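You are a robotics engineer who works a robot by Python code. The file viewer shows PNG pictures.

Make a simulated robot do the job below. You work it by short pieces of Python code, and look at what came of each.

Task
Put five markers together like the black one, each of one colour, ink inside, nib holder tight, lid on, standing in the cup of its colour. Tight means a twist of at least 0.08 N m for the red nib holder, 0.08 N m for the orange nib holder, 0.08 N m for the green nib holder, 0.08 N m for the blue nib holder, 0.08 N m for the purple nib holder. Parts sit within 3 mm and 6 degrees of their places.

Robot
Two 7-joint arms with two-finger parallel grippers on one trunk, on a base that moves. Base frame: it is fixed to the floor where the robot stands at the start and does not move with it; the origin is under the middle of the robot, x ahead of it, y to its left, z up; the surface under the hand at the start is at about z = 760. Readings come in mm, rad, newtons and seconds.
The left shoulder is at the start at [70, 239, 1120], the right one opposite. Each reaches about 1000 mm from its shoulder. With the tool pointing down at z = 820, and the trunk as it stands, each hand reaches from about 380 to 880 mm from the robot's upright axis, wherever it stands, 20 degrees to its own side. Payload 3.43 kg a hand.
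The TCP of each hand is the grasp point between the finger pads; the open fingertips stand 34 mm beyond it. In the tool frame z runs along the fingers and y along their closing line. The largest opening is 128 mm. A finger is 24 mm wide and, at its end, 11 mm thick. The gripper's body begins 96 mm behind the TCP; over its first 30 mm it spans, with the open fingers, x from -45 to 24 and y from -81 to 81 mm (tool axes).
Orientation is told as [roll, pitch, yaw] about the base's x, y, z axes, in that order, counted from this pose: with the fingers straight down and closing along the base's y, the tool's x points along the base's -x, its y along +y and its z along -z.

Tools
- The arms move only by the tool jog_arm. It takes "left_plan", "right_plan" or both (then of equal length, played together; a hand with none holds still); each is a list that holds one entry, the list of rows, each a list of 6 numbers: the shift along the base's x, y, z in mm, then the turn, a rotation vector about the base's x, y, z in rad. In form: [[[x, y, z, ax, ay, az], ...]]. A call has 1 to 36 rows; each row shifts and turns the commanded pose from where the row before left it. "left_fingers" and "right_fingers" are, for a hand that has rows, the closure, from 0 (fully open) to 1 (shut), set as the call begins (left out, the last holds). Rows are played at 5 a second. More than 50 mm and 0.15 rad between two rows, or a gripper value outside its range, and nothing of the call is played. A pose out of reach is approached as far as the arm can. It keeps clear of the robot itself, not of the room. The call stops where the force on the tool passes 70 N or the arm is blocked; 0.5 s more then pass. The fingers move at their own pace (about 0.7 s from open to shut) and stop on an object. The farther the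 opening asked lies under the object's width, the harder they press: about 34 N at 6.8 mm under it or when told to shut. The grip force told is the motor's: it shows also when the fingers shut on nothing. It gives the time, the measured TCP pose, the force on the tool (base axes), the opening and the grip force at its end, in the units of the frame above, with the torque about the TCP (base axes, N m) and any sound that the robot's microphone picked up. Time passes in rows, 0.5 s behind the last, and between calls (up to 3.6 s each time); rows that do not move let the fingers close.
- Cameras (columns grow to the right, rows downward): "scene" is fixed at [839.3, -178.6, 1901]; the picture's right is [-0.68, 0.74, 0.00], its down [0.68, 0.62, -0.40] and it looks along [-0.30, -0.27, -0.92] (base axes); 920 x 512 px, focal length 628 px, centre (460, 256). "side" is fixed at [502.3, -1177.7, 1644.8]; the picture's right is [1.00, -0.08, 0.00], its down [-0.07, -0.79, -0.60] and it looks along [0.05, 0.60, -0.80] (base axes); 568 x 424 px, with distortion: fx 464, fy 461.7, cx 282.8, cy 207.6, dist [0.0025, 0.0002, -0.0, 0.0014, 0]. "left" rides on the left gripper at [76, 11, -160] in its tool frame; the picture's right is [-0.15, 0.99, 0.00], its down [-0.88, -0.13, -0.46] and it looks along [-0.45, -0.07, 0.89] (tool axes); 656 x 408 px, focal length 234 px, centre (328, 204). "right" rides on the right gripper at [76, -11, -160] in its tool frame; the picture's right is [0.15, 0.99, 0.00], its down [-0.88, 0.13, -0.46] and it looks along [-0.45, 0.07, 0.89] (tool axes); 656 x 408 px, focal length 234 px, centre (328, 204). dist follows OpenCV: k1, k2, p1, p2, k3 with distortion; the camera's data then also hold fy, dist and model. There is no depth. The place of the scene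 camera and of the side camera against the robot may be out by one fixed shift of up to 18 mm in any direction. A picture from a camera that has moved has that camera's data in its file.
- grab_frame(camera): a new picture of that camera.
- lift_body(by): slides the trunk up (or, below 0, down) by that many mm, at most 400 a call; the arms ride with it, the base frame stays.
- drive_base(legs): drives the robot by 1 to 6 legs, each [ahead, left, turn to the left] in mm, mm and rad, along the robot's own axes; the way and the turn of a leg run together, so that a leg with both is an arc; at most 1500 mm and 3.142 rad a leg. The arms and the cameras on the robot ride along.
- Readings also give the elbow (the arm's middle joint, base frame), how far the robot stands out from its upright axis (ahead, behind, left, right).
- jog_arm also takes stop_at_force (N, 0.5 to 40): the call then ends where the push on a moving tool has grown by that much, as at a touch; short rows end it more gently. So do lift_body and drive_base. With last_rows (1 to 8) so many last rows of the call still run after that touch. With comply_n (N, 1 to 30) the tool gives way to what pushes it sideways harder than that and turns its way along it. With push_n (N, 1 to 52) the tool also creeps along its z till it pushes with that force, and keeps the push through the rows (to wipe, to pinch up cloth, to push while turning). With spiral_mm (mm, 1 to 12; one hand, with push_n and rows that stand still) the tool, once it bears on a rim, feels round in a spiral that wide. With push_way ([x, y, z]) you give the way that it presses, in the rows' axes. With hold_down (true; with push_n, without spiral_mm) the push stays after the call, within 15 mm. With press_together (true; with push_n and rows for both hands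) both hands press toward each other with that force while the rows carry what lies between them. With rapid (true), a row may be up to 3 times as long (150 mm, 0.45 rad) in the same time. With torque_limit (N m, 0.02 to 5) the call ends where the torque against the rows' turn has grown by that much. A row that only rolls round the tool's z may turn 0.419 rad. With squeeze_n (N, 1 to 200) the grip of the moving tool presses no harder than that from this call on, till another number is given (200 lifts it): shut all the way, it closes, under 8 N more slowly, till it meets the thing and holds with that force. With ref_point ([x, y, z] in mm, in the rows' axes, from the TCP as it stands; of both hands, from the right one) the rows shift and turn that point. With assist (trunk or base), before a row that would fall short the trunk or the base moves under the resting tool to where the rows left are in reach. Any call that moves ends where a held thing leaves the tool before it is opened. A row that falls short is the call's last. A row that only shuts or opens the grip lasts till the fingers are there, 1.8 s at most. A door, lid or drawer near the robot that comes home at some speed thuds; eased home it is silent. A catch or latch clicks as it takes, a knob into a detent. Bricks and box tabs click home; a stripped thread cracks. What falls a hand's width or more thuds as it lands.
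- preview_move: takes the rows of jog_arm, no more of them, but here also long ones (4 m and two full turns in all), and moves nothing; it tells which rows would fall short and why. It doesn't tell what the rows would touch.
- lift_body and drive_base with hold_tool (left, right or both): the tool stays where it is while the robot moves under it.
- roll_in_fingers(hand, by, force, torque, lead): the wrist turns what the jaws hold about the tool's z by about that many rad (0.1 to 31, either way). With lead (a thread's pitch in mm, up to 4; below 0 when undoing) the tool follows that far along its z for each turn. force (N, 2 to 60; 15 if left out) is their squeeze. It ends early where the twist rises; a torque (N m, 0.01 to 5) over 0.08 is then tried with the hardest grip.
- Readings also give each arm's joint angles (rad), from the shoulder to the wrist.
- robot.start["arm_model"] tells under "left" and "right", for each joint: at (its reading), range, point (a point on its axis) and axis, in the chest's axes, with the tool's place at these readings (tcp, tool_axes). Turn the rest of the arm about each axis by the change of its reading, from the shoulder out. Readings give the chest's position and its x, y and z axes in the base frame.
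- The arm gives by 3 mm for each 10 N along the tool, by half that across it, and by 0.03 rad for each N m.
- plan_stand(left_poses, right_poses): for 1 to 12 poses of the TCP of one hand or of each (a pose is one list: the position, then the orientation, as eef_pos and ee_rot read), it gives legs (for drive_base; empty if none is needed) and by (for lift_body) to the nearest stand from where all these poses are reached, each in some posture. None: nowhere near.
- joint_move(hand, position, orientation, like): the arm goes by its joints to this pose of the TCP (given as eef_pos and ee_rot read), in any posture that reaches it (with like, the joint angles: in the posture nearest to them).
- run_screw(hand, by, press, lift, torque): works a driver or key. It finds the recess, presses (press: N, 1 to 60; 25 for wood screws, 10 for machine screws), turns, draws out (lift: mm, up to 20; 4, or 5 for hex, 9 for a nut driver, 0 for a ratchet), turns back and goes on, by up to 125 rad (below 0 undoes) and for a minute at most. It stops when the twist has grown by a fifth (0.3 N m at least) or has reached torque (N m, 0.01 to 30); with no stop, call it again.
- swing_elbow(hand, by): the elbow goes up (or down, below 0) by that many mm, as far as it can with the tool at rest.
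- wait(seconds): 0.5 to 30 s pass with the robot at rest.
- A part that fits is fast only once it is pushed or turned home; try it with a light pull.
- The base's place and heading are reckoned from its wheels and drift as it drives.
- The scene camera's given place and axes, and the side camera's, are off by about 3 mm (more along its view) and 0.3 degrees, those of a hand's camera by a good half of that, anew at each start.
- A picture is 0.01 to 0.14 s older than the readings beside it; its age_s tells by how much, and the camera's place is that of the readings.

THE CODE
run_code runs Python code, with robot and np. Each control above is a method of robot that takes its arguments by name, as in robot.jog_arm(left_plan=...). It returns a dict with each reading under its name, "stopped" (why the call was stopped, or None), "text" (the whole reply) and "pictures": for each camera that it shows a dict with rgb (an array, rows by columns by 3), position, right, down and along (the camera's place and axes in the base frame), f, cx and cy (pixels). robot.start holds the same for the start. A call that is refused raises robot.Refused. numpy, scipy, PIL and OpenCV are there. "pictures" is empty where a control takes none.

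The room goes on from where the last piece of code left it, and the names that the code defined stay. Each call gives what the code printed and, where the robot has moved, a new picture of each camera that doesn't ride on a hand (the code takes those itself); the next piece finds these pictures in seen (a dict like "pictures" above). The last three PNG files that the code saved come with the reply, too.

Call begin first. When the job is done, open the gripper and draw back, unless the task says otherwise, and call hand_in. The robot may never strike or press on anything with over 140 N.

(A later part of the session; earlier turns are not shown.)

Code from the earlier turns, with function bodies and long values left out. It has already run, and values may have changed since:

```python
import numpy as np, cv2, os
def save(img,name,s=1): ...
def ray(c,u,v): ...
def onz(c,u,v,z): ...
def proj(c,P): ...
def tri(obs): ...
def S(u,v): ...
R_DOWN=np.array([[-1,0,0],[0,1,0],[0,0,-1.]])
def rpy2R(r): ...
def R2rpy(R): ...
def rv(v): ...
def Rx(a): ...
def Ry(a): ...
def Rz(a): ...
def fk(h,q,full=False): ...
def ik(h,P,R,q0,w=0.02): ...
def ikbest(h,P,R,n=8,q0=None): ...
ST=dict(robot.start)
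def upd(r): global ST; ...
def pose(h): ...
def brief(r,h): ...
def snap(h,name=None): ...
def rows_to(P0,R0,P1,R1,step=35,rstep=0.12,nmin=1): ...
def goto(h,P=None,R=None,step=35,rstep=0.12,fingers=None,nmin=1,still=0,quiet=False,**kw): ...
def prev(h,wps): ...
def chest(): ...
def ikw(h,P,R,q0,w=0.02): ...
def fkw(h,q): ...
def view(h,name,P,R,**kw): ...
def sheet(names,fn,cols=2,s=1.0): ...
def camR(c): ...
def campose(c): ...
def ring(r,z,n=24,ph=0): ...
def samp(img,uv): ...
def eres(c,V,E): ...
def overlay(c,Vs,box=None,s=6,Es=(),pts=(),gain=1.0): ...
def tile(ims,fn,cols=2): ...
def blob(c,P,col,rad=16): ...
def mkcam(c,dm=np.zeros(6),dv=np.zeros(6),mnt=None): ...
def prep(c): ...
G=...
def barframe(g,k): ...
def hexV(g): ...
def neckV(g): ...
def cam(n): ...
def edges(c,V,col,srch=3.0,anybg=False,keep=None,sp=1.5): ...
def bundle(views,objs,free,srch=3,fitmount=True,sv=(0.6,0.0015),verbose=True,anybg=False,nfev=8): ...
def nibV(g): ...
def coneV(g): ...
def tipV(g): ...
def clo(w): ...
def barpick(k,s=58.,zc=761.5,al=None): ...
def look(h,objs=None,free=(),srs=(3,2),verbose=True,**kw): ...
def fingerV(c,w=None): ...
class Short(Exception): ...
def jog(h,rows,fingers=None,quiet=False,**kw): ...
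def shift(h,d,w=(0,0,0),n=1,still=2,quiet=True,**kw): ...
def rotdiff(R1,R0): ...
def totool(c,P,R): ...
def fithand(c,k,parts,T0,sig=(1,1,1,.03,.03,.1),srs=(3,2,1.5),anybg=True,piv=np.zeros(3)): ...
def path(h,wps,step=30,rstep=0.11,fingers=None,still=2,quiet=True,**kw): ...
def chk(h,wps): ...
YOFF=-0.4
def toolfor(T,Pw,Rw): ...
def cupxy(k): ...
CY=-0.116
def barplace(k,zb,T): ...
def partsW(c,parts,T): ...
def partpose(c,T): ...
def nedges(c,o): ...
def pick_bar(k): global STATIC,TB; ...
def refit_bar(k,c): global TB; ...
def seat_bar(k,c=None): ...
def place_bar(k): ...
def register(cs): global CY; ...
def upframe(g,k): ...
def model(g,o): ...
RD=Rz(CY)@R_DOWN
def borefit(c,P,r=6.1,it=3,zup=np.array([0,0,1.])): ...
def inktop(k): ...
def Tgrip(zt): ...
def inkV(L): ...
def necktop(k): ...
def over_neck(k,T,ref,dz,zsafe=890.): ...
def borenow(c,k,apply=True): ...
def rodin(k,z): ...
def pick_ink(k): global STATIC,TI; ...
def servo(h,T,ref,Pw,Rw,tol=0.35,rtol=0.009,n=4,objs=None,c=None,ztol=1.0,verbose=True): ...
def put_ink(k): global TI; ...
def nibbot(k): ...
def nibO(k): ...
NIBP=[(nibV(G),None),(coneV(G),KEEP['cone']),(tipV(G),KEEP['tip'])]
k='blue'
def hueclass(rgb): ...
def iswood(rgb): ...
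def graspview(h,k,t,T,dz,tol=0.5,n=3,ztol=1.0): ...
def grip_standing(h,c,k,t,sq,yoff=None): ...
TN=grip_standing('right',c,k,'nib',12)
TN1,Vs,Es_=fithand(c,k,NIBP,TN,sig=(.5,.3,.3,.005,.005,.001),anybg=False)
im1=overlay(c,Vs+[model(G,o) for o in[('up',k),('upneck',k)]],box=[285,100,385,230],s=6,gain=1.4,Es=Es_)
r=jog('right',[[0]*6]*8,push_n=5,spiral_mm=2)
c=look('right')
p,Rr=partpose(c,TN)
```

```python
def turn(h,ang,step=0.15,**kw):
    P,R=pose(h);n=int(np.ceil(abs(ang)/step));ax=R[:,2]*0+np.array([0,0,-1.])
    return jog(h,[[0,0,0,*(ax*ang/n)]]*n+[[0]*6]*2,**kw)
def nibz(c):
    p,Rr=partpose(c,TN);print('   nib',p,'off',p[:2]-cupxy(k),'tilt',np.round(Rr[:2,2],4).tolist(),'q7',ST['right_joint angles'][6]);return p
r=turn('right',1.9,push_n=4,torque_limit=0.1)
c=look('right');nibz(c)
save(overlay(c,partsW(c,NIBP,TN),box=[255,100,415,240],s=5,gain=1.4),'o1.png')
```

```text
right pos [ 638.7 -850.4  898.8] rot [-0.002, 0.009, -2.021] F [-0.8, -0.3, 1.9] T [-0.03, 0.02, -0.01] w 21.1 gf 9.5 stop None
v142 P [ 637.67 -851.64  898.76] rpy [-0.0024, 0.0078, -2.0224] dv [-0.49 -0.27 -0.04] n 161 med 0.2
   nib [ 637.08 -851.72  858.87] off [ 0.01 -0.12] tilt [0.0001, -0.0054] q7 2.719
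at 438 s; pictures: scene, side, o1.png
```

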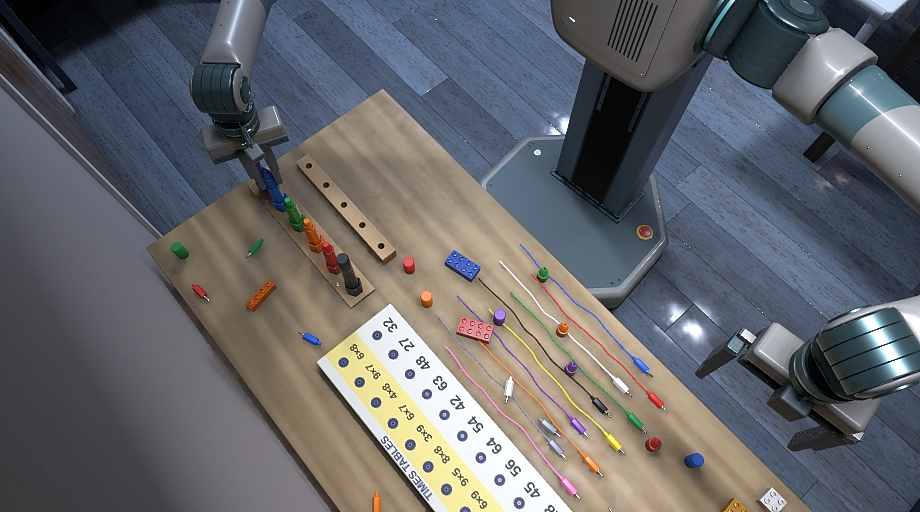

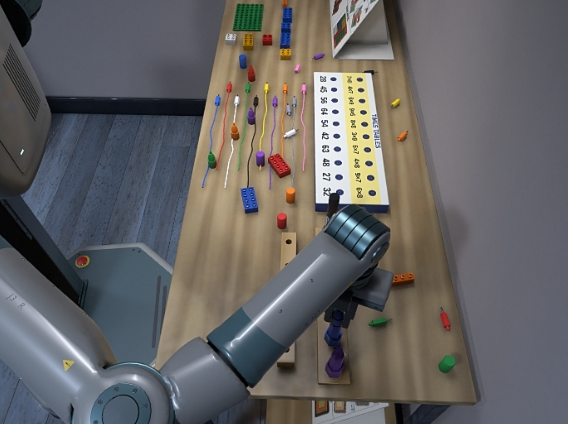

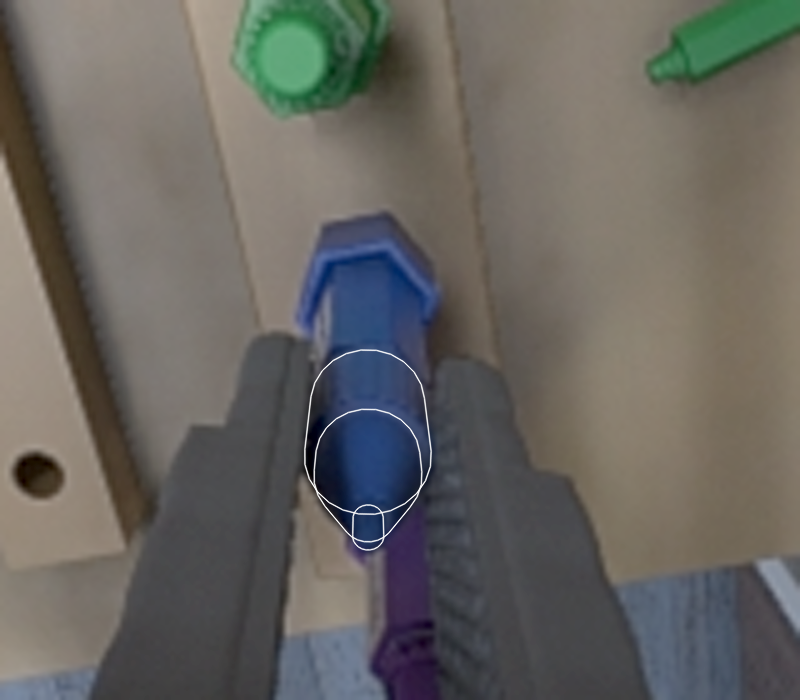

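```python
def rollback(h,q7=-2.55):
    a=ST[h+'_joint angles'][6]-q7
    jog(h,[[0]*6]*3,fingers=clo(31),quiet=True)
    n=int(np.ceil(a/0.3));ax=-pose(h)[1][:,2]
    jog(h,[[0,0,0,0,0,a/n]]*n+[[0]*6]*2,quiet=True)
def recentre(h,z,xy=None):
    c=look(h,verbose=False);xy=cupxy(k) if xy is None else xy
    p=c['P']+c['Rt']@np.array([0,YOFF,24.]);d=np.r_[xy-p[:2],z-c['P'][2]];w=np.cross(c['Rt'][:,2],[0,0,-1.]);print('   recentre',d,np.round(w,4).tolist())
    if np.abs(w).max()<0.007: w=np.zeros(3)
    if np.linalg.norm(d)>0.6 or w.any(): shift(h,d*0.85-np.cross(w,[0,0,-24.]),w)
rollback('right');recentre('right',898.6)
jog('right',[[0]*6]*6,fingers=1,squeeze_n=12)
c=look('right');z0=c['P'][2];q0=ST['right_joint angles'][6]
r=turn('right',5.1,push_n=4,torque_limit=0.1)
c=look('right');print('dz',c['P'][2]-z0,'dq',ST['right_joint angles'][6]-q0)
save(overlay(c,partsW(c,NIBP,TN),box=[255,100,415,240],s=5,gain=1.4),'o1.png')
```

```text
recentre [0.45 0.06 1.52] [0.0016, 0.0059, 0.0]
right pos [ 636.4 -851.7  898. ] rot [-0.001, 0.006, -3.034] F [-0.2, -0.1, 0.4] T [0.01, 0.01, -0.01] w 21.2 gf 9.9 stop None
v144 P [ 636.91 -852.17  897.73] rpy [-0.0001, 0.0073, -3.0335] dv [1.08 0.26 0.11] n 283 med 0.17
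right pos [ 638.1 -851.2  894.8] rot [-0.007, 0.009, -1.849] F [-1.1, 0.1, 4.0] T [-0.03, 0.07, 0.03] w 21.1 gf 9.6 stop None
v145 P [ 637.89 -852.14  894.91] rpy [-0.007, 0.0085, -1.8491] dv [-0.13  0.31 -0.12] n 190 med 0.2
dz -2.8189110747272252 dq 5.035
at 453 s; pictures: scene, side, o1.png
```

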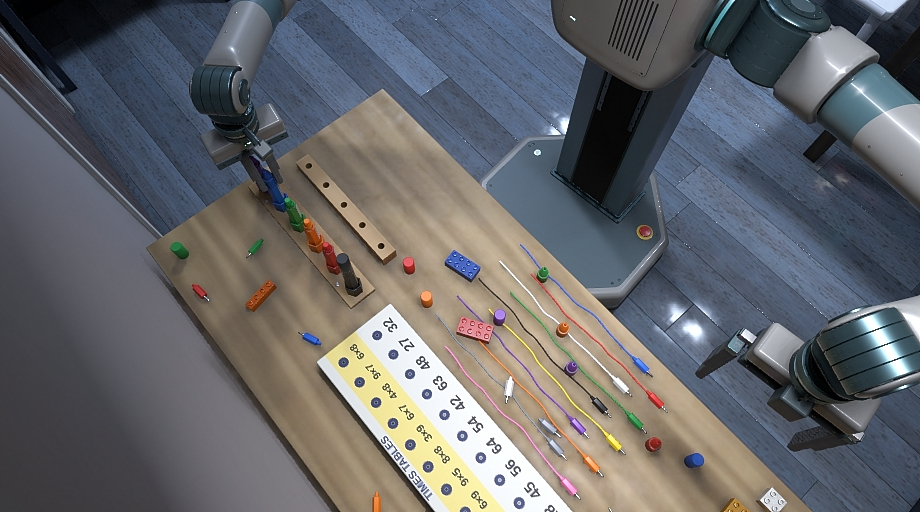

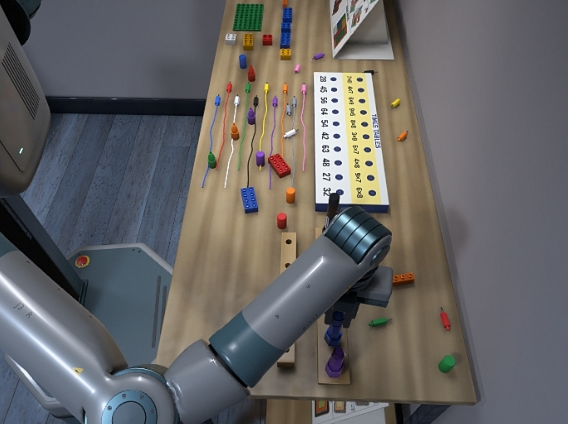

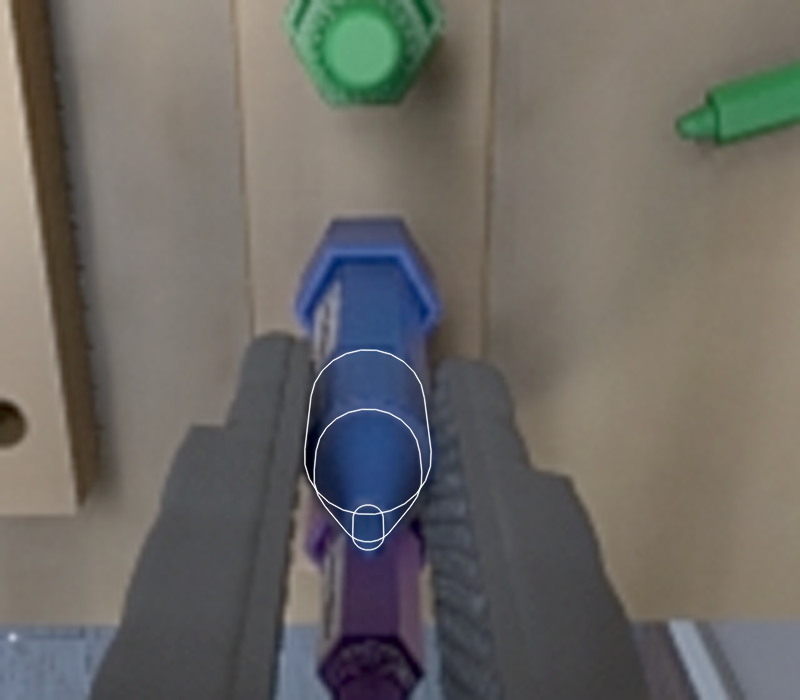

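```python
def meantorque(h,n=6):
    T=[];F=[]
    for i in range(n):
        r=upd(robot.wait(seconds=0.5));T.append(r[h+'_wrist_torque']);F.append(r[h+'_wrist_force'])
    T=np.array(T);print('   torque z',T[:,2],'mean',T.mean(0).round(3).tolist(),'F',np.mean(F,0));return T[:,2].mean()
rollback('right',-1.6);recentre('right',895.0)
meantorque('right')
jog('right',[[0]*6]*6,fingers=1,squeeze_n=12)
c=look('right');z0=c['P'][2];q0=ST['right_joint angles'][6]
r=turn('right',2.7,step=0.08,push_n=4,torque_limit=0.1)
meantorque('right')
c=look('right');print('dz',c['P'][2]-z0,'dq',ST['right_joint angles'][6]-q0)
save(overlay(c,partsW(c,NIBP,TN),box=[255,100,415,240],s=5,gain=1.4),'o1.png')
```

```text
recentre [-0.38  0.56  1.93] [0.006, 0.0064, 0.0]
   torque z [ 0.01  0.01 -0.02 -0.03 -0.02  0.  ] mean [-0.007, -0.002, -0.008] F [0.17 0.03 0.47]
right pos [ 638.1 -851.4  895.4] rot [-0.001, 0.005, 2.259] F [0.0, -0.6, 2.3] T [0.0, 0.06, 0.02] w 21.2 gf 9.8 stop None
v147 P [ 636.6  -851.36  895.52] rpy [-0.0016, 0.0059, 2.2591] dv [-0.24  0.35  0.26] n 132 med 0.23
right pos [ 638.9 -851.7  894.2] rot [-0.004, 0.008, -0.442] F [0.3, 1.0, 3.7] T [0.1, -0.09, -0.03] w 21.2 gf 9.4 stop None
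   torque z [0.03 0.02 0.01 0.02 0.03 0.02] mean [0.077, -0.08, 0.022] F [1.2  1.02 5.17]
v148 P [ 637.2  -851.55  895.06] rpy [-0.0014, 0.0078, -0.4435] dv [-0.68  0.47  0.83] n 235 med 0.24
dz -0.4642234006802255 dq 2.662
at 474 s; pictures: scene, side, o1.png
```

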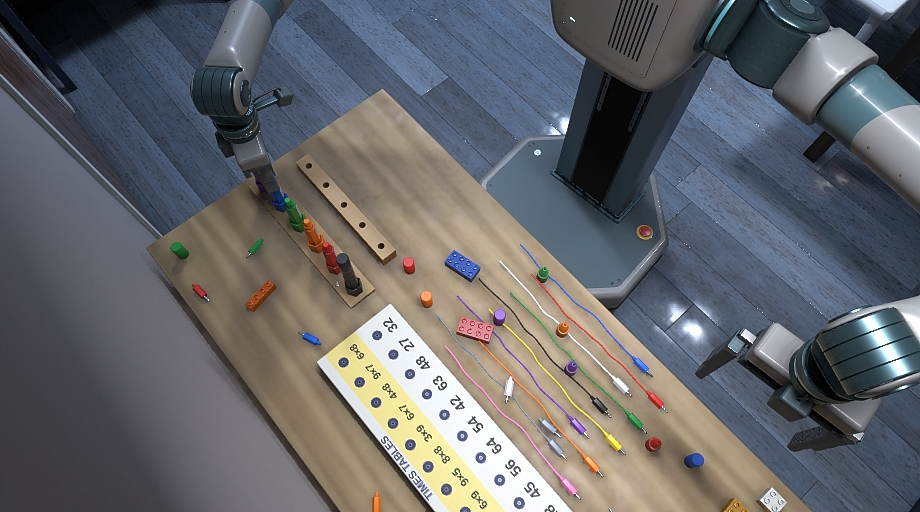

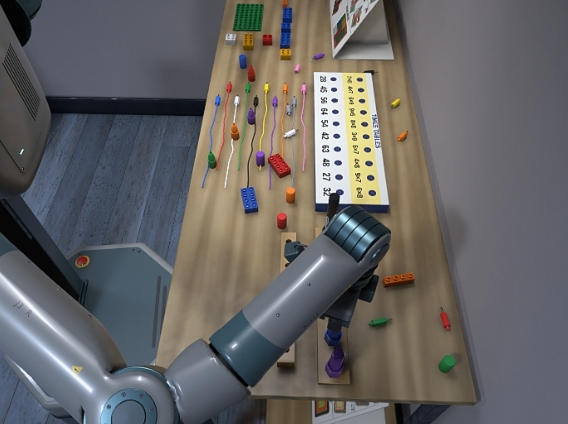

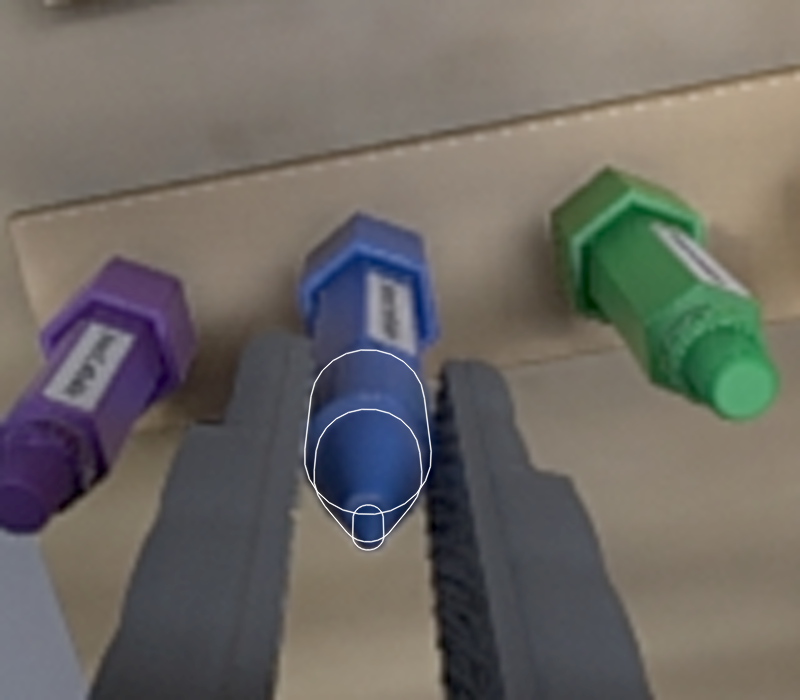

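```python
for i in range(4):
    r=turn('right',0.4,step=0.05,push_n=4,torque_limit=0.1)
    t=meantorque('right',4)
    if r['stopped'] or t>0.09: break
c=look('right');print('dz',c['P'][2]-z0,'dq',ST['right_joint angles'][6]-q0)
save(overlay(c,partsW(c,NIBP,TN),box=[255,100,415,240],s=5,gain=1.4),'o1.png')
```

```text
right pos [ 638.9 -851.7  894.1] rot [0.0, 0.009, -0.847] F [-0.5, 0.1, 3.8] T [0.03, 0.05, 0.02] w 21.2 gf 10.0 stop None
   torque z [ 0.03 -0.03  0.02 -0.01] mean [0.02, 0.015, 0.002] F [0.55 0.23 5.05]
right pos [ 638.5 -851.7  893.9] rot [0.002, 0.009, -1.245] F [0.9, 0.6, 4.4] T [0.03, -0.04, 0.04] w 21.2 gf 10.2 stop None
   torque z [-0.02 -0.01  0.06  0.  ] mean [0.048, -0.053, 0.008] F [0.98 0.15 4.97]
right pos [ 638.8 -851.7  893.8] rot [-0.001, 0.011, -1.641] F [-0.2, 0.0, 3.5] T [0.05, -0.01, 0.01] w 21.2 gf 9.8 stop None
   torque z [ 0.02 -0.01  0.01  0.  ] mean [0.023, 0.005, 0.005] F [ 0.65 -0.38  4.5 ]
right pos [ 638.6 -851.7  893.7] rot [-0.001, 0.009, -2.04] F [0.3, 0.5, 3.5] T [0.07, -0.04, 0.06] w 21.2 gf 9.9 stop None
   torque z [ 0.02 -0.01  0.01 -0.02] mean [0.038, -0.012, 0.0] F [0.42 0.02 4.1 ]
v149 P [ 637.06 -852.    893.92] rpy [-0.0016, 0.0086, -2.0415] dv [-0.44  0.11  0.44] n 171 med 0.21
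dz -1.600461328531651 dq 4.220000000000001
at 491 s; pictures: scene, side, o1.png
```

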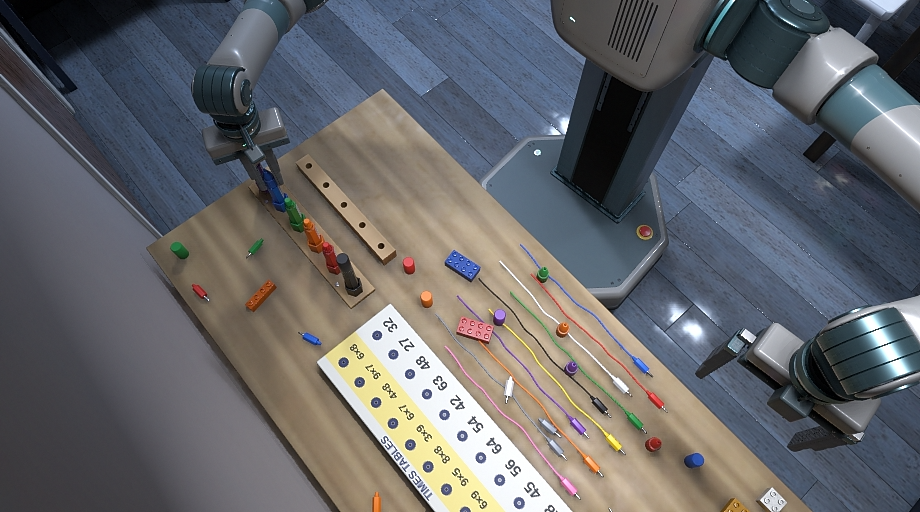

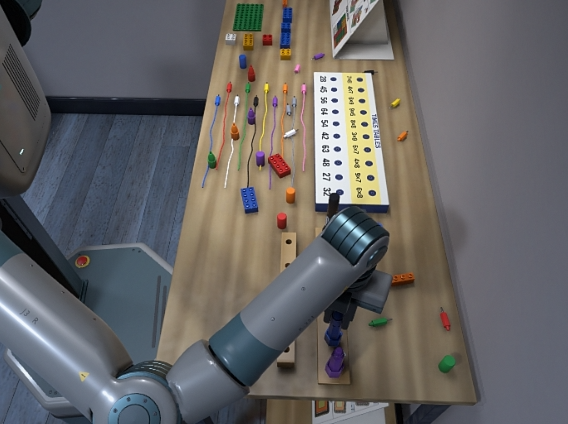

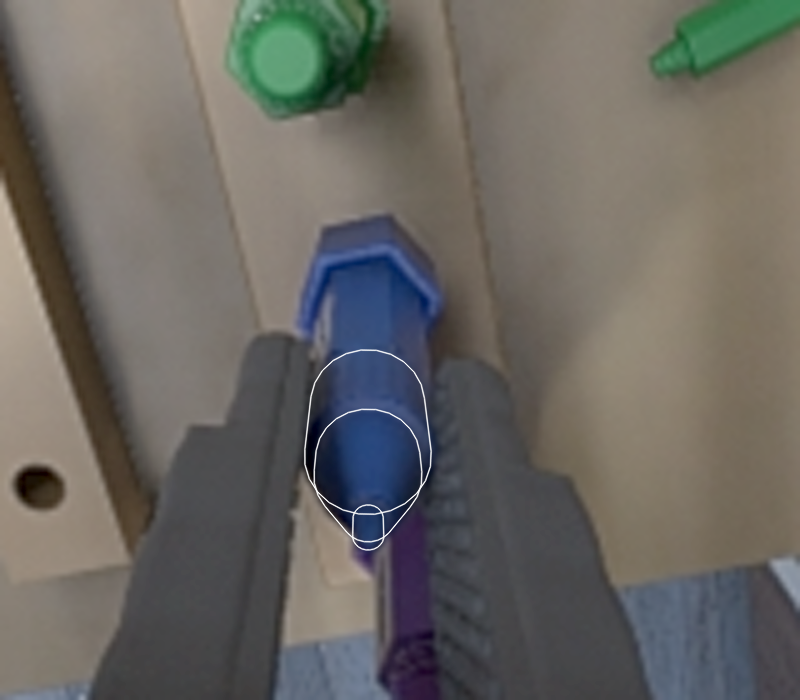

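```python
rollback('right',-2.5);recentre('right',894.5)
jog('right',[[0]*6]*6,fingers=1,squeeze_n=12)
c=look('right');z0=c['P'][2];q0=ST['right_joint angles'][6]
for i in range(3):
    r=turn('right',1.7,step=0.07,push_n=3,torque_limit=0.1)
    t=meantorque('right',4)
    if r['stopped'] or t>0.09: break
c=look('right');print('dz',c['P'][2]-z0,'dq',ST['right_joint angles'][6]-q0)
save(overlay(c,partsW(c,NIBP,TN),box=[255,100,415,240],s=5,gain=1.4),'o1.png')
```

```text
recentre [0.18 0.1  1.76] [-0.0024, 0.0093, 0.0]
right pos [ 637.9 -851.9  893.7] rot [-0.001, -0.008, 3.128] F [0.2, 0.8, 2.7] T [0.01, 0.0, 0.02] w 21.0 gf 10.2 stop None
v151 P [ 637.2  -851.95  894.41] rpy [-0.0006, -0.0079, 3.1289] dv [-0.14  0.44  1.01] n 295 med 0.22
right pos [ 637.7 -852.2  893.1] rot [0.001, -0.002, 1.428] F [0.1, 0.1, 3.2] T [0.01, -0.03, 0.03] w 21.0 gf 10.2 stop None
   torque z [0.02 0.02 0.03 0.01] mean [0.01, -0.005, 0.02] F [-0.18 -0.38  2.48]
right pos [ 638.  -851.3  892.3] rot [-0.002, 0.001, -0.273] F [0.6, -0.1, 3.1] T [0.07, 0.01, 0.02] w 21.0 gf 10.2 stop None
   torque z [0.03 0.01 0.02 0.05] mean [0.038, 0.005, 0.028] F [-0.53  0.53  2.02]
right pos [ 637.9 -850.9  891.8] rot [-0.001, -0.006, -1.978] F [0.5, 0.9, 2.9] T [0.02, 0.05, 0.01] w 21.0 gf 9.9 stop None
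   torque z [ 0.   -0.01 -0.02 -0.03] mean [0.058, 0.06, -0.015] F [-0.77  0.78  2.02]
v152 P [ 637.57 -851.49  892.64] rpy [-0.0015, -0.007, -1.9774] dv [-0.61  0.26  0.18] n 170 med 0.2
dz -1.7679050172171173 dq 5.007
at 523 s; pictures: scene, side, o1.png
```

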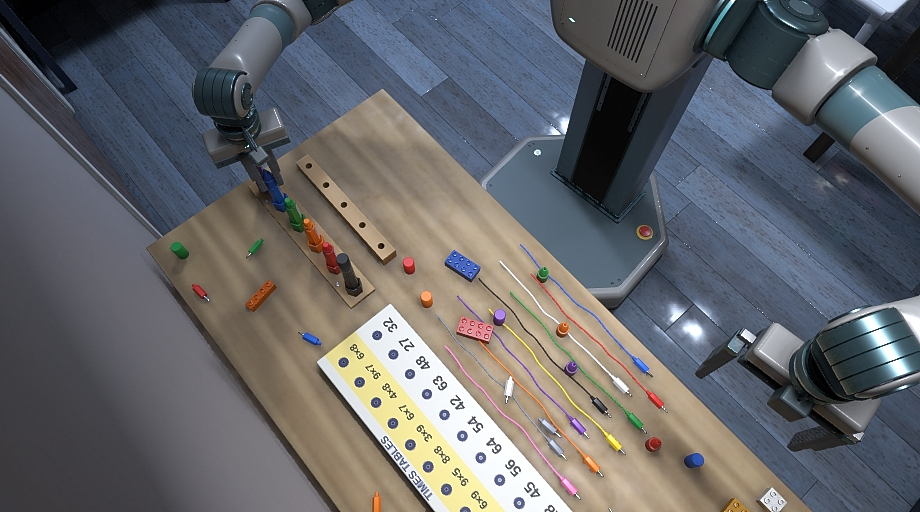

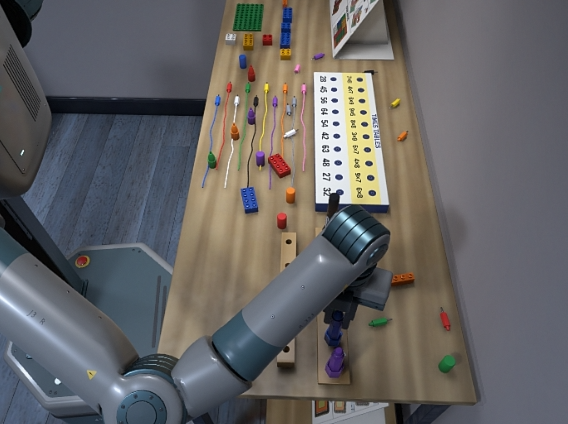

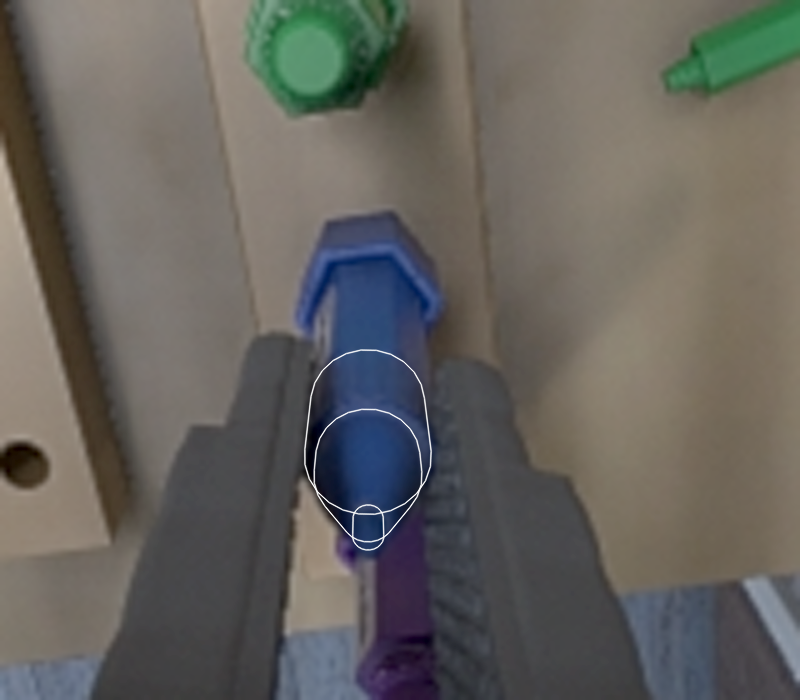

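```python
rollback('right',0.85)
shift('right',(0,0,65),n=3)
def sideview(k,dy=0,z=945,tilt=-1.15,dx=0):
    P=np.array([G['cupx'+k]+dx,G['cupy'+k]+dy,z])
    P0,R0=pose('right')
    wps=[((P0[0],P0[1],max(P0[2],975)),R0),((P[0],P[1],985),Rz(CY)@Ry(-0.6)@R_DOWN),(P,Rz(CY)@Ry(tilt)@R_DOWN)]
    chk('right',wps);path('right',wps,fingers=clo(110))
    return look('right')
c=sideview('blue',z=950);print(c['position'])
def upnib(k,z): return [V+[G['upx'+k],G['upy'+k],z] for V,_ in NIBP]
uv=proj(c,[*cupxy('blue'),865]);bx=[uv[0]-35,uv[1]-60,uv[0]+35,uv[1]+70]
tile([overlay(c,[],box=bx,s=8,gain=1.5),overlay(c,upnib('blue',854.9)+[model(G,('up','blue'))],box=bx,s=8,gain=1.5)],'o1.png')
```

```text
v153 P [ 637.31 -849.95  951.97] rpy [-0.0059, -1.1448, -0.1083] dv [-1.17  0.29 -0.36] n 130 med 0.32
[ 460.82 -842.06  948.16]
at 530 s; pictures: scene, side, o1.png
```

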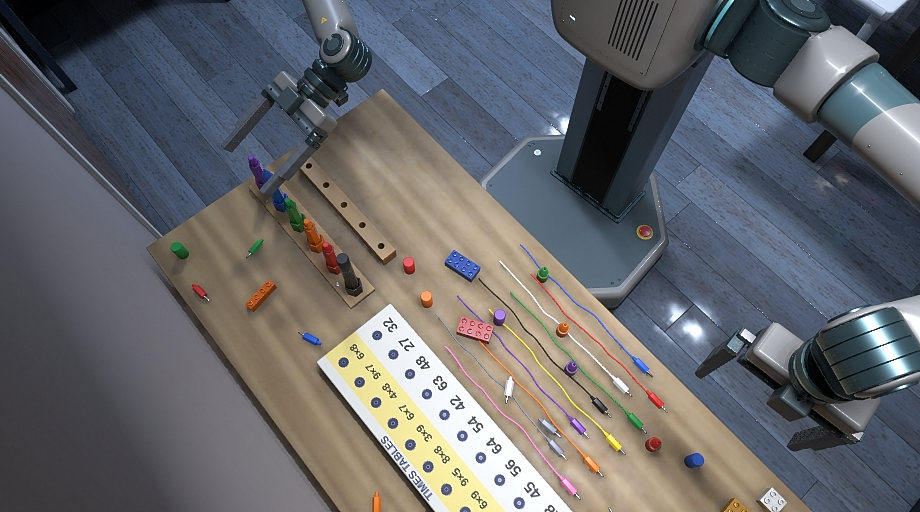

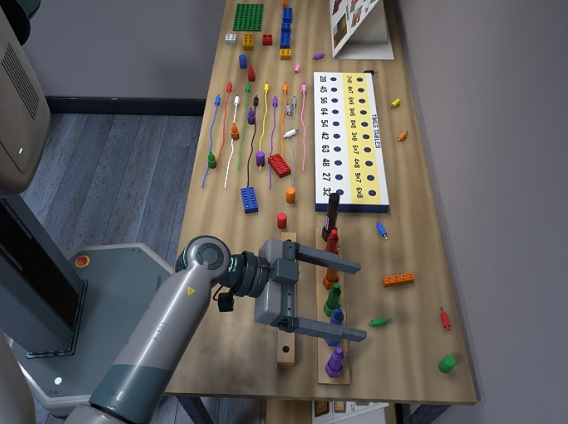

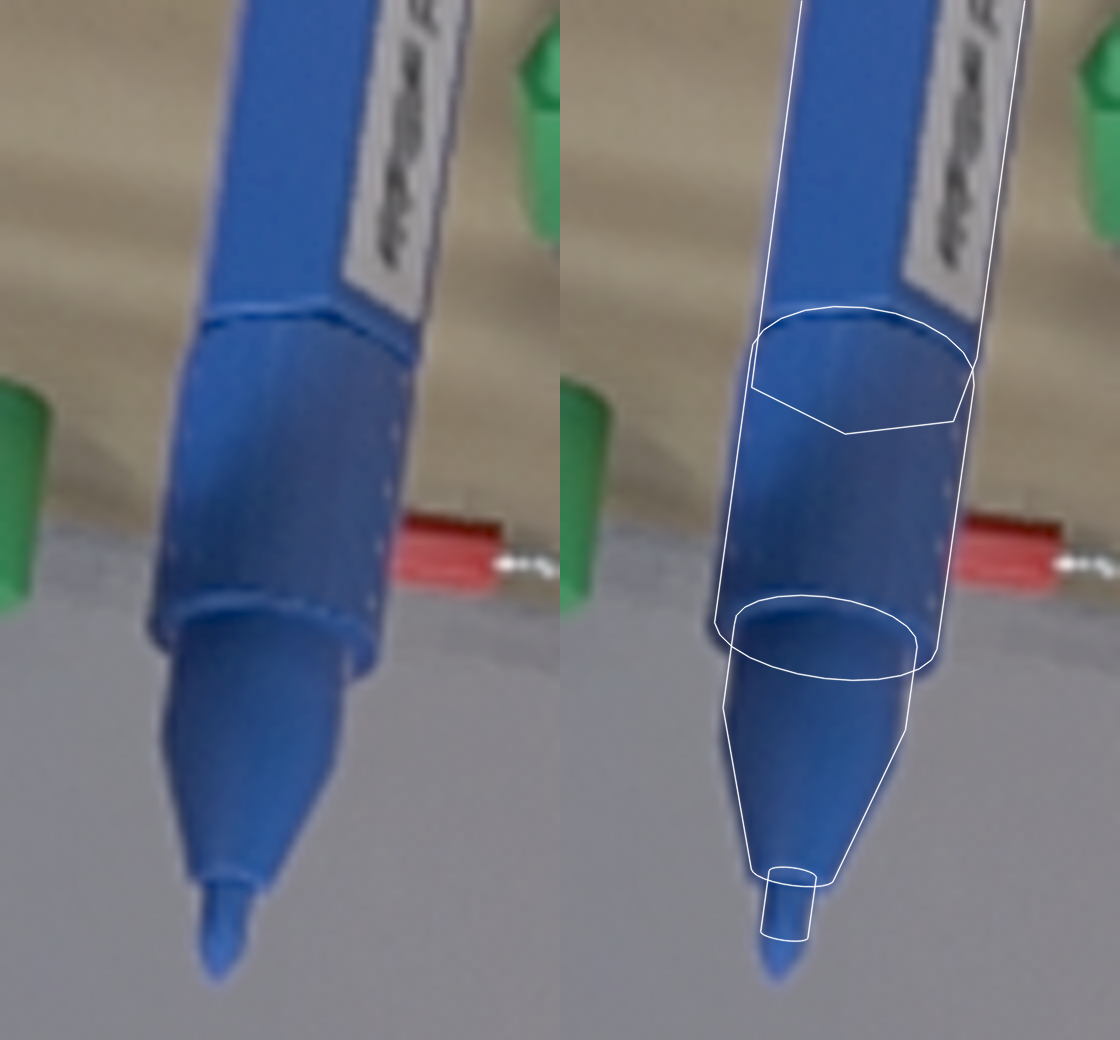

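```python
def ontop(k,z,yaw,w=31):
    P=np.array([*cupxy(k),z]);P0,R0=pose('right')
    wps=[((P0[0],P0[1],max(P0[2],985)),R0),((P[0],P[1],985),RD)]
    n=int(np.ceil(abs(yaw-CY)/1.0))
    wps+=[((P[0],P[1],985-20*(i+1)/n),Rz(CY+(yaw-CY)*(i+1)/n)@R_DOWN) for i in range(n)]
    chk('right',wps);path('right',wps,fingers=clo(w),rstep=0.14)
    recentre('right',962)
    r=shift('right',(0,0,z-962),n=10,stop_at_force=3);assert not r['stopped']
    recentre('right',z)
ontop('blue',895,2.9)
print(ST['right_joint angles'])
jog('right',[[0]*6]*6,fingers=1,squeeze_n=12)
c=look('right');z0=c['P'][2];q0=ST['right_joint angles'][6]
for i in range(3):
    r=turn('right',1.6,step=0.06,push_n=3,torque_limit=0.1)
    t=meantorque('right',4)
    if r['stopped'] or t>0.09: break
c=look('right');print('dz',c['P'][2]-z0,'dq',ST['right_joint angles'][6]-q0)
```

```text
recentre [-0.01 -0.11 -2.81] [0.0089, -0.0037, 0.0]
   recentre [-0.36 -0.24 -0.18] [-0.0072, -0.0012, -0.0]
[1.323, 0.815, -1.325, 1.552, 1.396, -1.623, -2.189]
right pos [ 637.5 -851.8  893.7] rot [0.001, 0.003, 2.896] F [-0.1, 0.7, 0.3] T [0.01, 0.02, 0.02] w 21.4 gf 9.8 stop None
v156 P [ 636.96 -852.25  895.08] rpy [0.0011, 0.0029, 2.8975] dv [-0.13 -0.19  0.91] n 263 med 0.17
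right pos [ 638.4 -851.5  893.8] rot [0.005, 0.006, 1.296] F [-0.5, 1.4, 3.0] T [0.04, 0.01, 0.03] w 21.4 gf 9.7 stop None
   torque z [0.02 0.02 0.   0.02] mean [0.025, 0.005, 0.015] F [-0.2   0.15  4.52]
   !! stopped in row 15 (right hand): the torque grew by the amount asked; the commanded pose is now the measured one
right pos [ 638.5 -851.4  893.5] rot [0.001, 0.01, 0.488] F [-0.9, -0.4, 0.4] T [-0.02, 0.03, 0.0] w 21.4 gf 9.5 stop stopped in row 15 (right hand): the torque grew by the amount asked; the commanded pose is now the measured one
   torque z [-0.02  0.    0.    0.03] mean [0.012, 0.01, 0.002] F [-0.4  0.3  0. ]
v157 P [ 637.63 -851.15  893.59] rpy [0.0029, 0.0075, 0.4882] dv [-0.57  0.43  0.1 ] n 266 med 0.16
dz -1.4881628946800447 dq 2.378
at 559 s; pictures: scene, side
```

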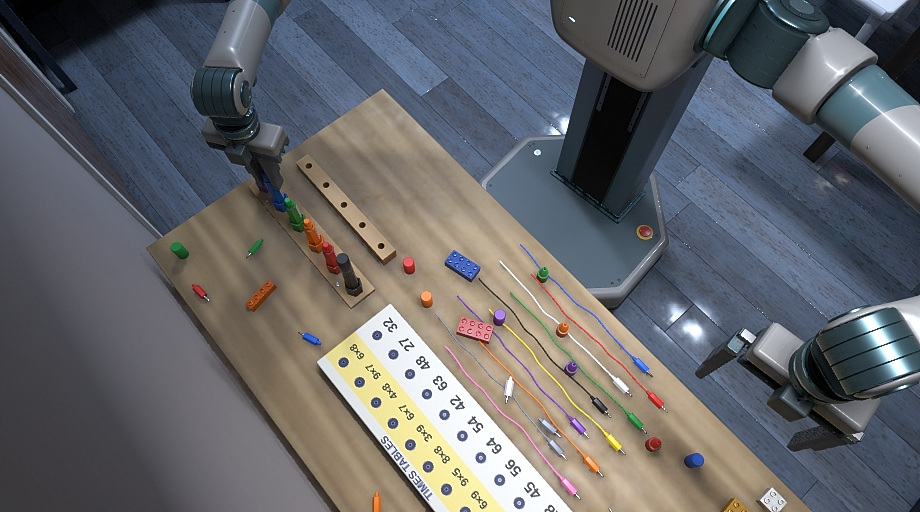

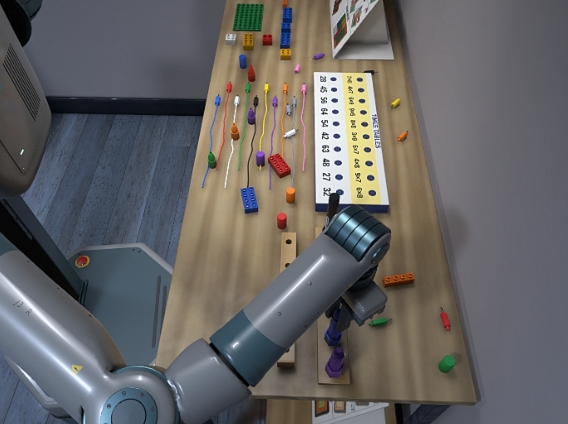

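```python
y0=ST['right_ee_rot'][2]
for i in range(10):
    r=jog('right',[[0,0,0,0,0,-0.01]]*2+[[0]*6]*2,quiet=True)
    print(i,'yaw',round(ST['right_ee_rot'][2]-y0,3),'T',r['right_wrist_torque'][2],end='')
    t=meantorque('right',4)
    if t>0.125: break
```

```text
0 yaw -0.016 T 0.1   torque z [0.11 0.12 0.09 0.06] mean [0.045, 0.005, 0.095] F [-1.73  0.75 -0.7 ]
1 yaw -0.029 T 0.1   torque z [0.06 0.09 0.09 0.11] mean [-0.005, 0.038, 0.088] F [-1.25  0.37 -0.5 ]
2 yaw -0.053 T 0.13   torque z [0.1  0.12 0.11 0.11] mean [-0.08, -0.042, 0.11] F [ 0.   -0.65  2.  ]
3 yaw -0.072 T 0.09   torque z [0.09 0.11 0.11 0.09] mean [0.015, 0.008, 0.1] F [-0.53 -0.17  0.18]
4 yaw -0.091 T 0.09   torque z [0.1  0.11 0.1  0.09] mean [-0.03, 0.012, 0.1] F [-0.88 -0.15  1.98]
5 yaw -0.112 T 0.11   torque z [0.07 0.13 0.11 0.1 ] mean [-0.003, -0.01, 0.103] F [-1.2   0.4   0.22]
6 yaw -0.132 T 0.1   torque z [0.12 0.11 0.1  0.11] mean [0.02, 0.028, 0.11] F [-1.4   0.38  0.28]
7 yaw -0.151 T 0.11   torque z [0.11 0.08 0.11 0.05] mean [0.055, -0.035, 0.088] F [ 0.47  1.38 -0.3 ]
8 yaw -0.174 T 0.08   torque z [0.1 0.1 0.1 0.1] mean [-0.038, 0.04, 0.1] F [-0.72  0.45 -0.15]
9 yaw -0.19 T 0.13   torque z [0.09 0.12 0.06 0.13] mean [0.015, -0.008, 0.1] F [-0.4   0.57  0.12]
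at 589 s; pictures: scene, side
```

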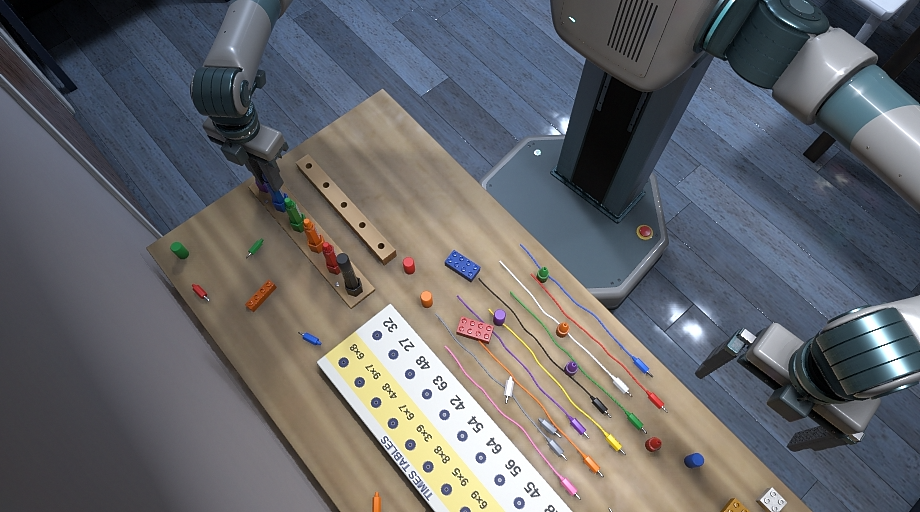

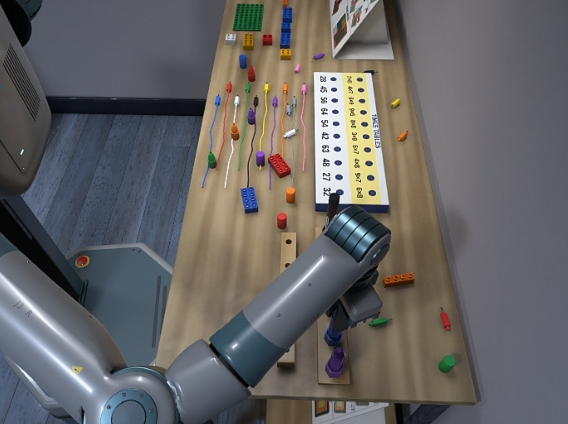

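```python
jog('right',[[0]*6]*5,fingers=1,squeeze_n=16)
y0=ST['right_ee_rot'][2]
for i in range(6):
    r=jog('right',[[0,0,0,0,0,-0.01]]*2+[[0]*6]*2,quiet=True)
    print(i,'yaw',round(ST['right_ee_rot'][2]-y0,3),'T',r['right_wrist_torque'][2],'gf',r['right_gripper_force'],end='')
    t=meantorque('right',5)
    if t>0.135: break
```

```text
right pos [ 638.6 -851.4  893.6] rot [0.005, 0.005, 0.294] F [-0.8, 0.6, 3.0] T [0.02, 0.0, 0.14] w 21.1 gf 16.5 stop None
0 yaw -0.015 T 0.14 gf 16.9   torque z [0.11 0.11 0.12 0.14 0.11] mean [-0.012, 0.018, 0.118] F [-0.46  0.44 -0.54]
1 yaw -0.034 T 0.12 gf 16.1   torque z [0.1  0.1  0.08 0.14 0.1 ] mean [0.014, -0.008, 0.104] F [-1.22  1.26  0.18]
2 yaw -0.059 T 0.09 gf 16.2   torque z [0.1  0.1  0.11 0.06 0.07] mean [0.01, -0.036, 0.088] F [0.28 0.2  0.14]
3 yaw -0.075 T 0.13 gf 15.7   torque z [0.1  0.09 0.09 0.07 0.13] mean [-0.112, -0.024, 0.096] F [ 0.16 -1.24 -0.1 ]
4 yaw -0.094 T 0.11 gf 15.9   torque z [0.11 0.1  0.1  0.11 0.13] mean [0.006, -0.002, 0.11] F [ 0.6   0.26 -0.22]
5 yaw -0.119 T 0.07 gf 16.1   torque z [0.09 0.1  0.1  0.11 0.11] mean [0.058, -0.034, 0.102] F [ 0.88  1.38 -0.32]
at 611 s; pictures: scene, side
```

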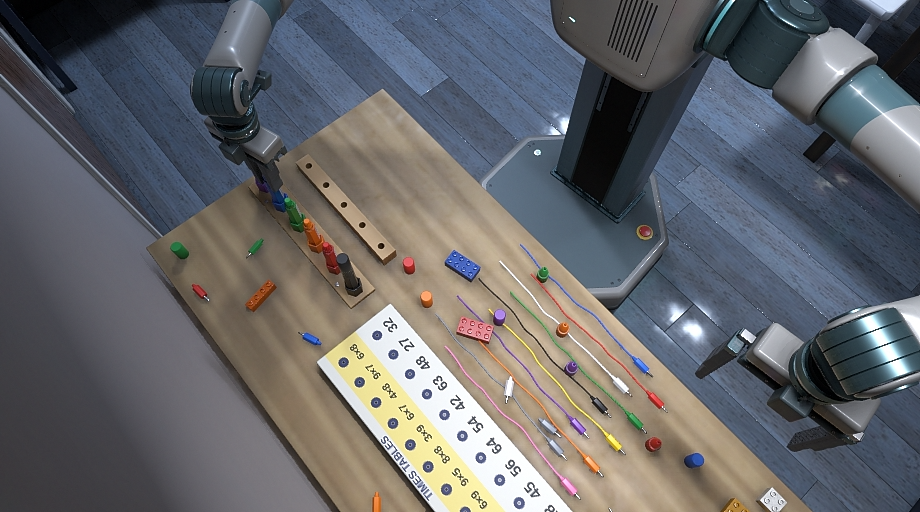

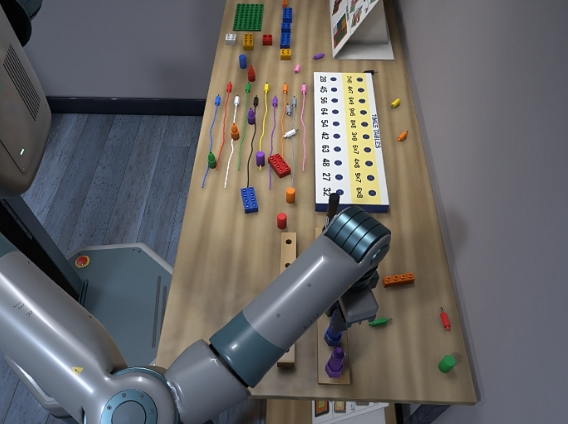

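```python
c=look('right')
cb=cam('v157')
tile([overlay(x,[model(G,('up','blue')),model(G,('cup','blue'))],box=[295,125,365,220],s=9,gain=1.5) for x in (cb,c)]+[overlay(x,[],box=[295,125,365,220],s=9,gain=1.5) for x in (cb,c)],'o1.png',4)
```

```text
v158 P [ 637.78 -851.56  894.07] rpy [0.0044, 0.0047, 0.1764] dv [-0.74  0.66  0.12] n 298 med 0.18
at 611 s; pictures: none, as the robot has not moved
```

View /workdir/runs/start0/o1.png

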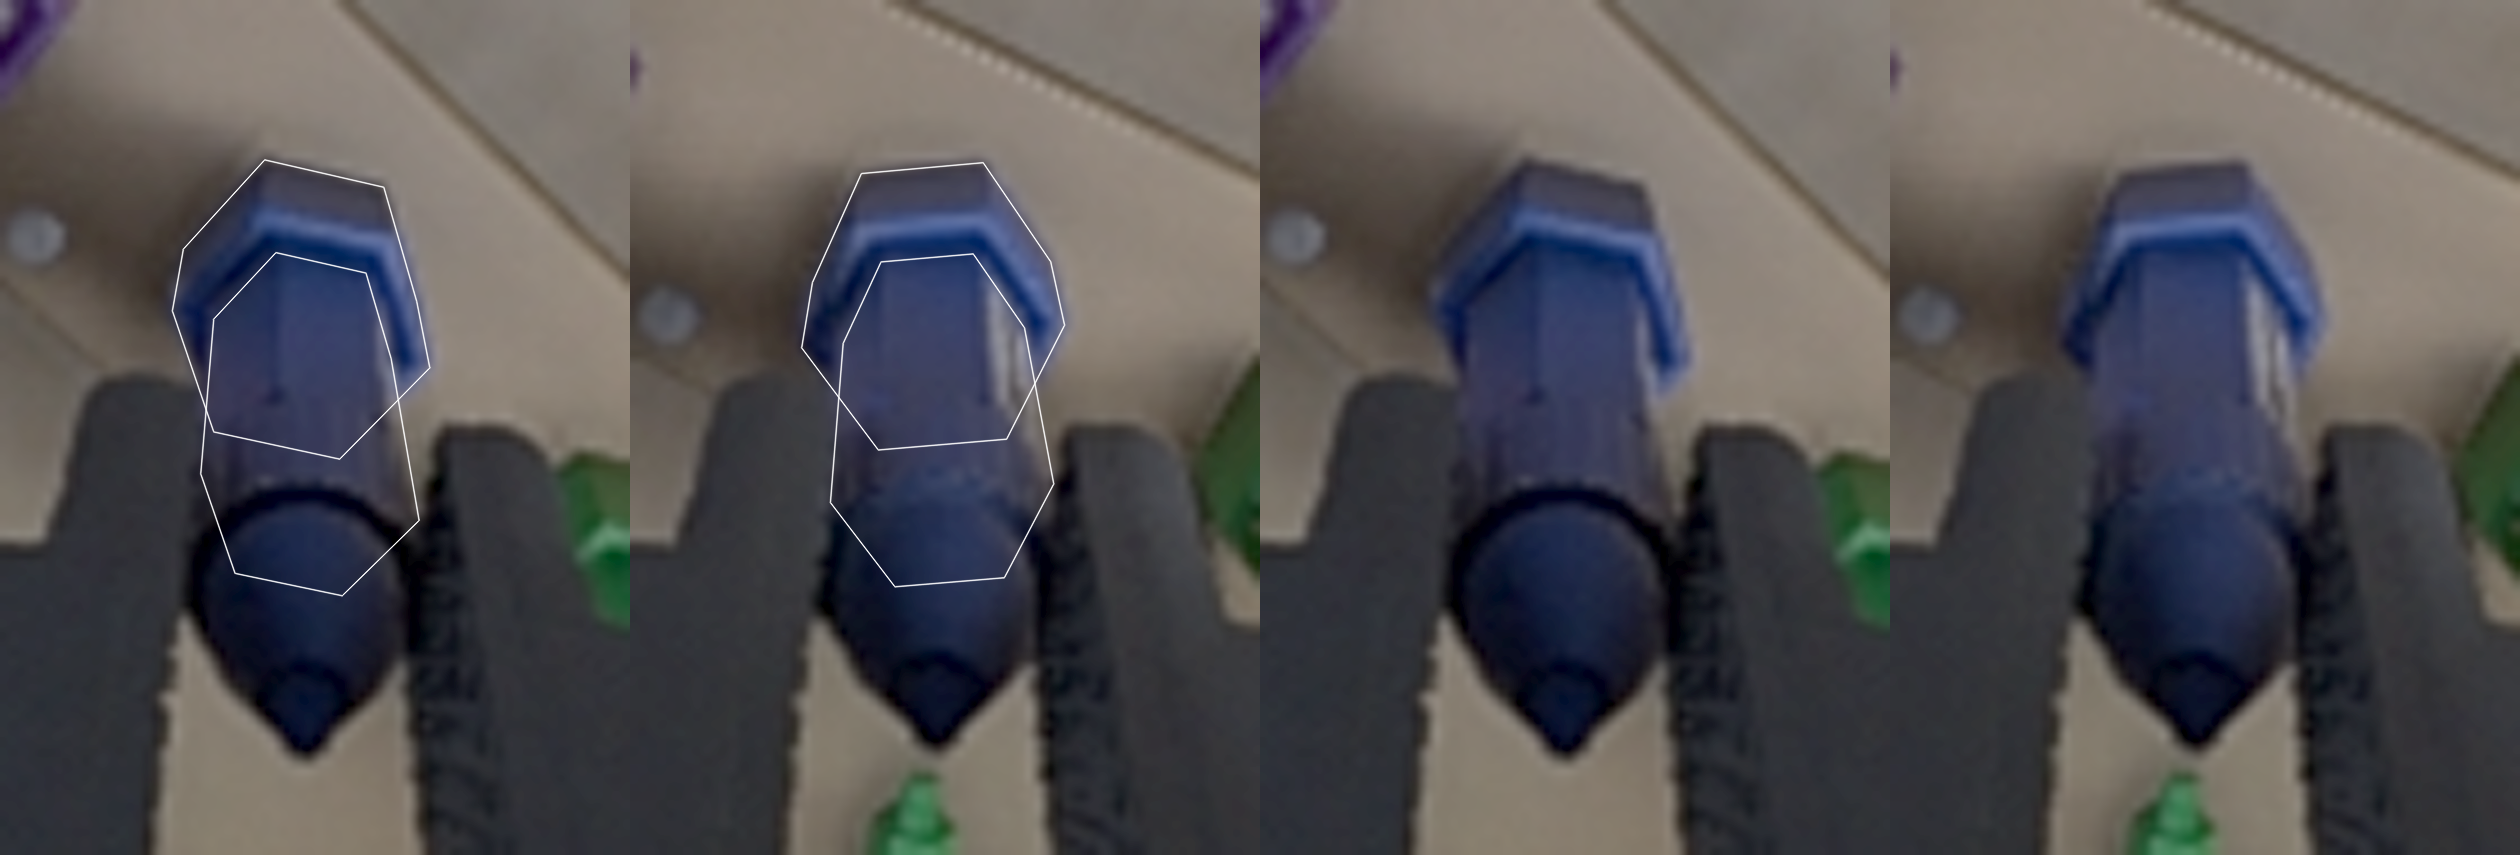

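```python
print([k_ for k_ in ST if k_ not in robot.start])
r=upd(robot.wait(seconds=3));print(r['text'])
meantorque('right',16)
```

```text
["left joints allow a turn about the tool's z of", "right joints allow a turn about the tool's z of", 'right hand out of reach, approached as far as the arm can', 'left_mean force', 'right_mean force', 'stopped in row 7 (right hand)', 'stopped in row 9 (right hand)', 'stopped in row 8 (right hand)', 'stopped in row 6 (right hand)', 'the right tool went since the first touch', 'stopped in row 15 (right hand)']
t: 613.9
left_eef_pos: [481.6, -0.6, 1100.2]
left_ee_rot: [-0.001, -0.001, 0.005]
left_wrist_force: [0.5, -0.2, 0.4]
left_mean force: [0.06, -0.08, 0.08]
left_wrist_torque: [0.07, -0.02, -0.03]
left_grip_width: 127.8
left_gripper_force: 0.2
left_joint angles: [1.892, 1.319, -1.552, 1.812, -1.412, 1.868, -2.618]
left_elbow: [181.3, 131.1, 1232.3]
right_eef_pos: [638.0, -851.3, 893.5]
right_ee_rot: [0.003, 0.006, 0.175]
right_wrist_force: [0.2, 1.2, 0.3]
right_mean force: [0.7, 1.36, -0.05]
right_wrist_torque: [0.03, -0.03, 0.05]
right_grip_width: 20.9
right_gripper_force: 15.6
right_joint angles: [1.178, 0.771, -1.084, 1.541, 1.286, -1.759, 0.494]
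right_elbow: [358.5, -1033.5, 1078.2]
trunk travel left (down, up): [-669.0, 271.0]
robot x, y, heading: [-21.1, -514.1, -0.002]
stands out: [717.0, 299.0, 718.0, 603.0]
chest position: [-16.8, -514.9, 1188.8]
chest axes: [[1.0, -0.0031, -0.0038], [0.0031, 1.0, -0.0008], [0.0038, 0.0008, 1.0]]
   torque z [0.08 0.08 0.07 0.05 0.08 0.07 0.07 0.07 0.05 0.03 0.1  0.06 0.05 0.04 0.01 0.08] mean [0.046, -0.012, 0.062] F [ 0.55  1.44 -0.02]
at 622 s; pictures: scene, side
```

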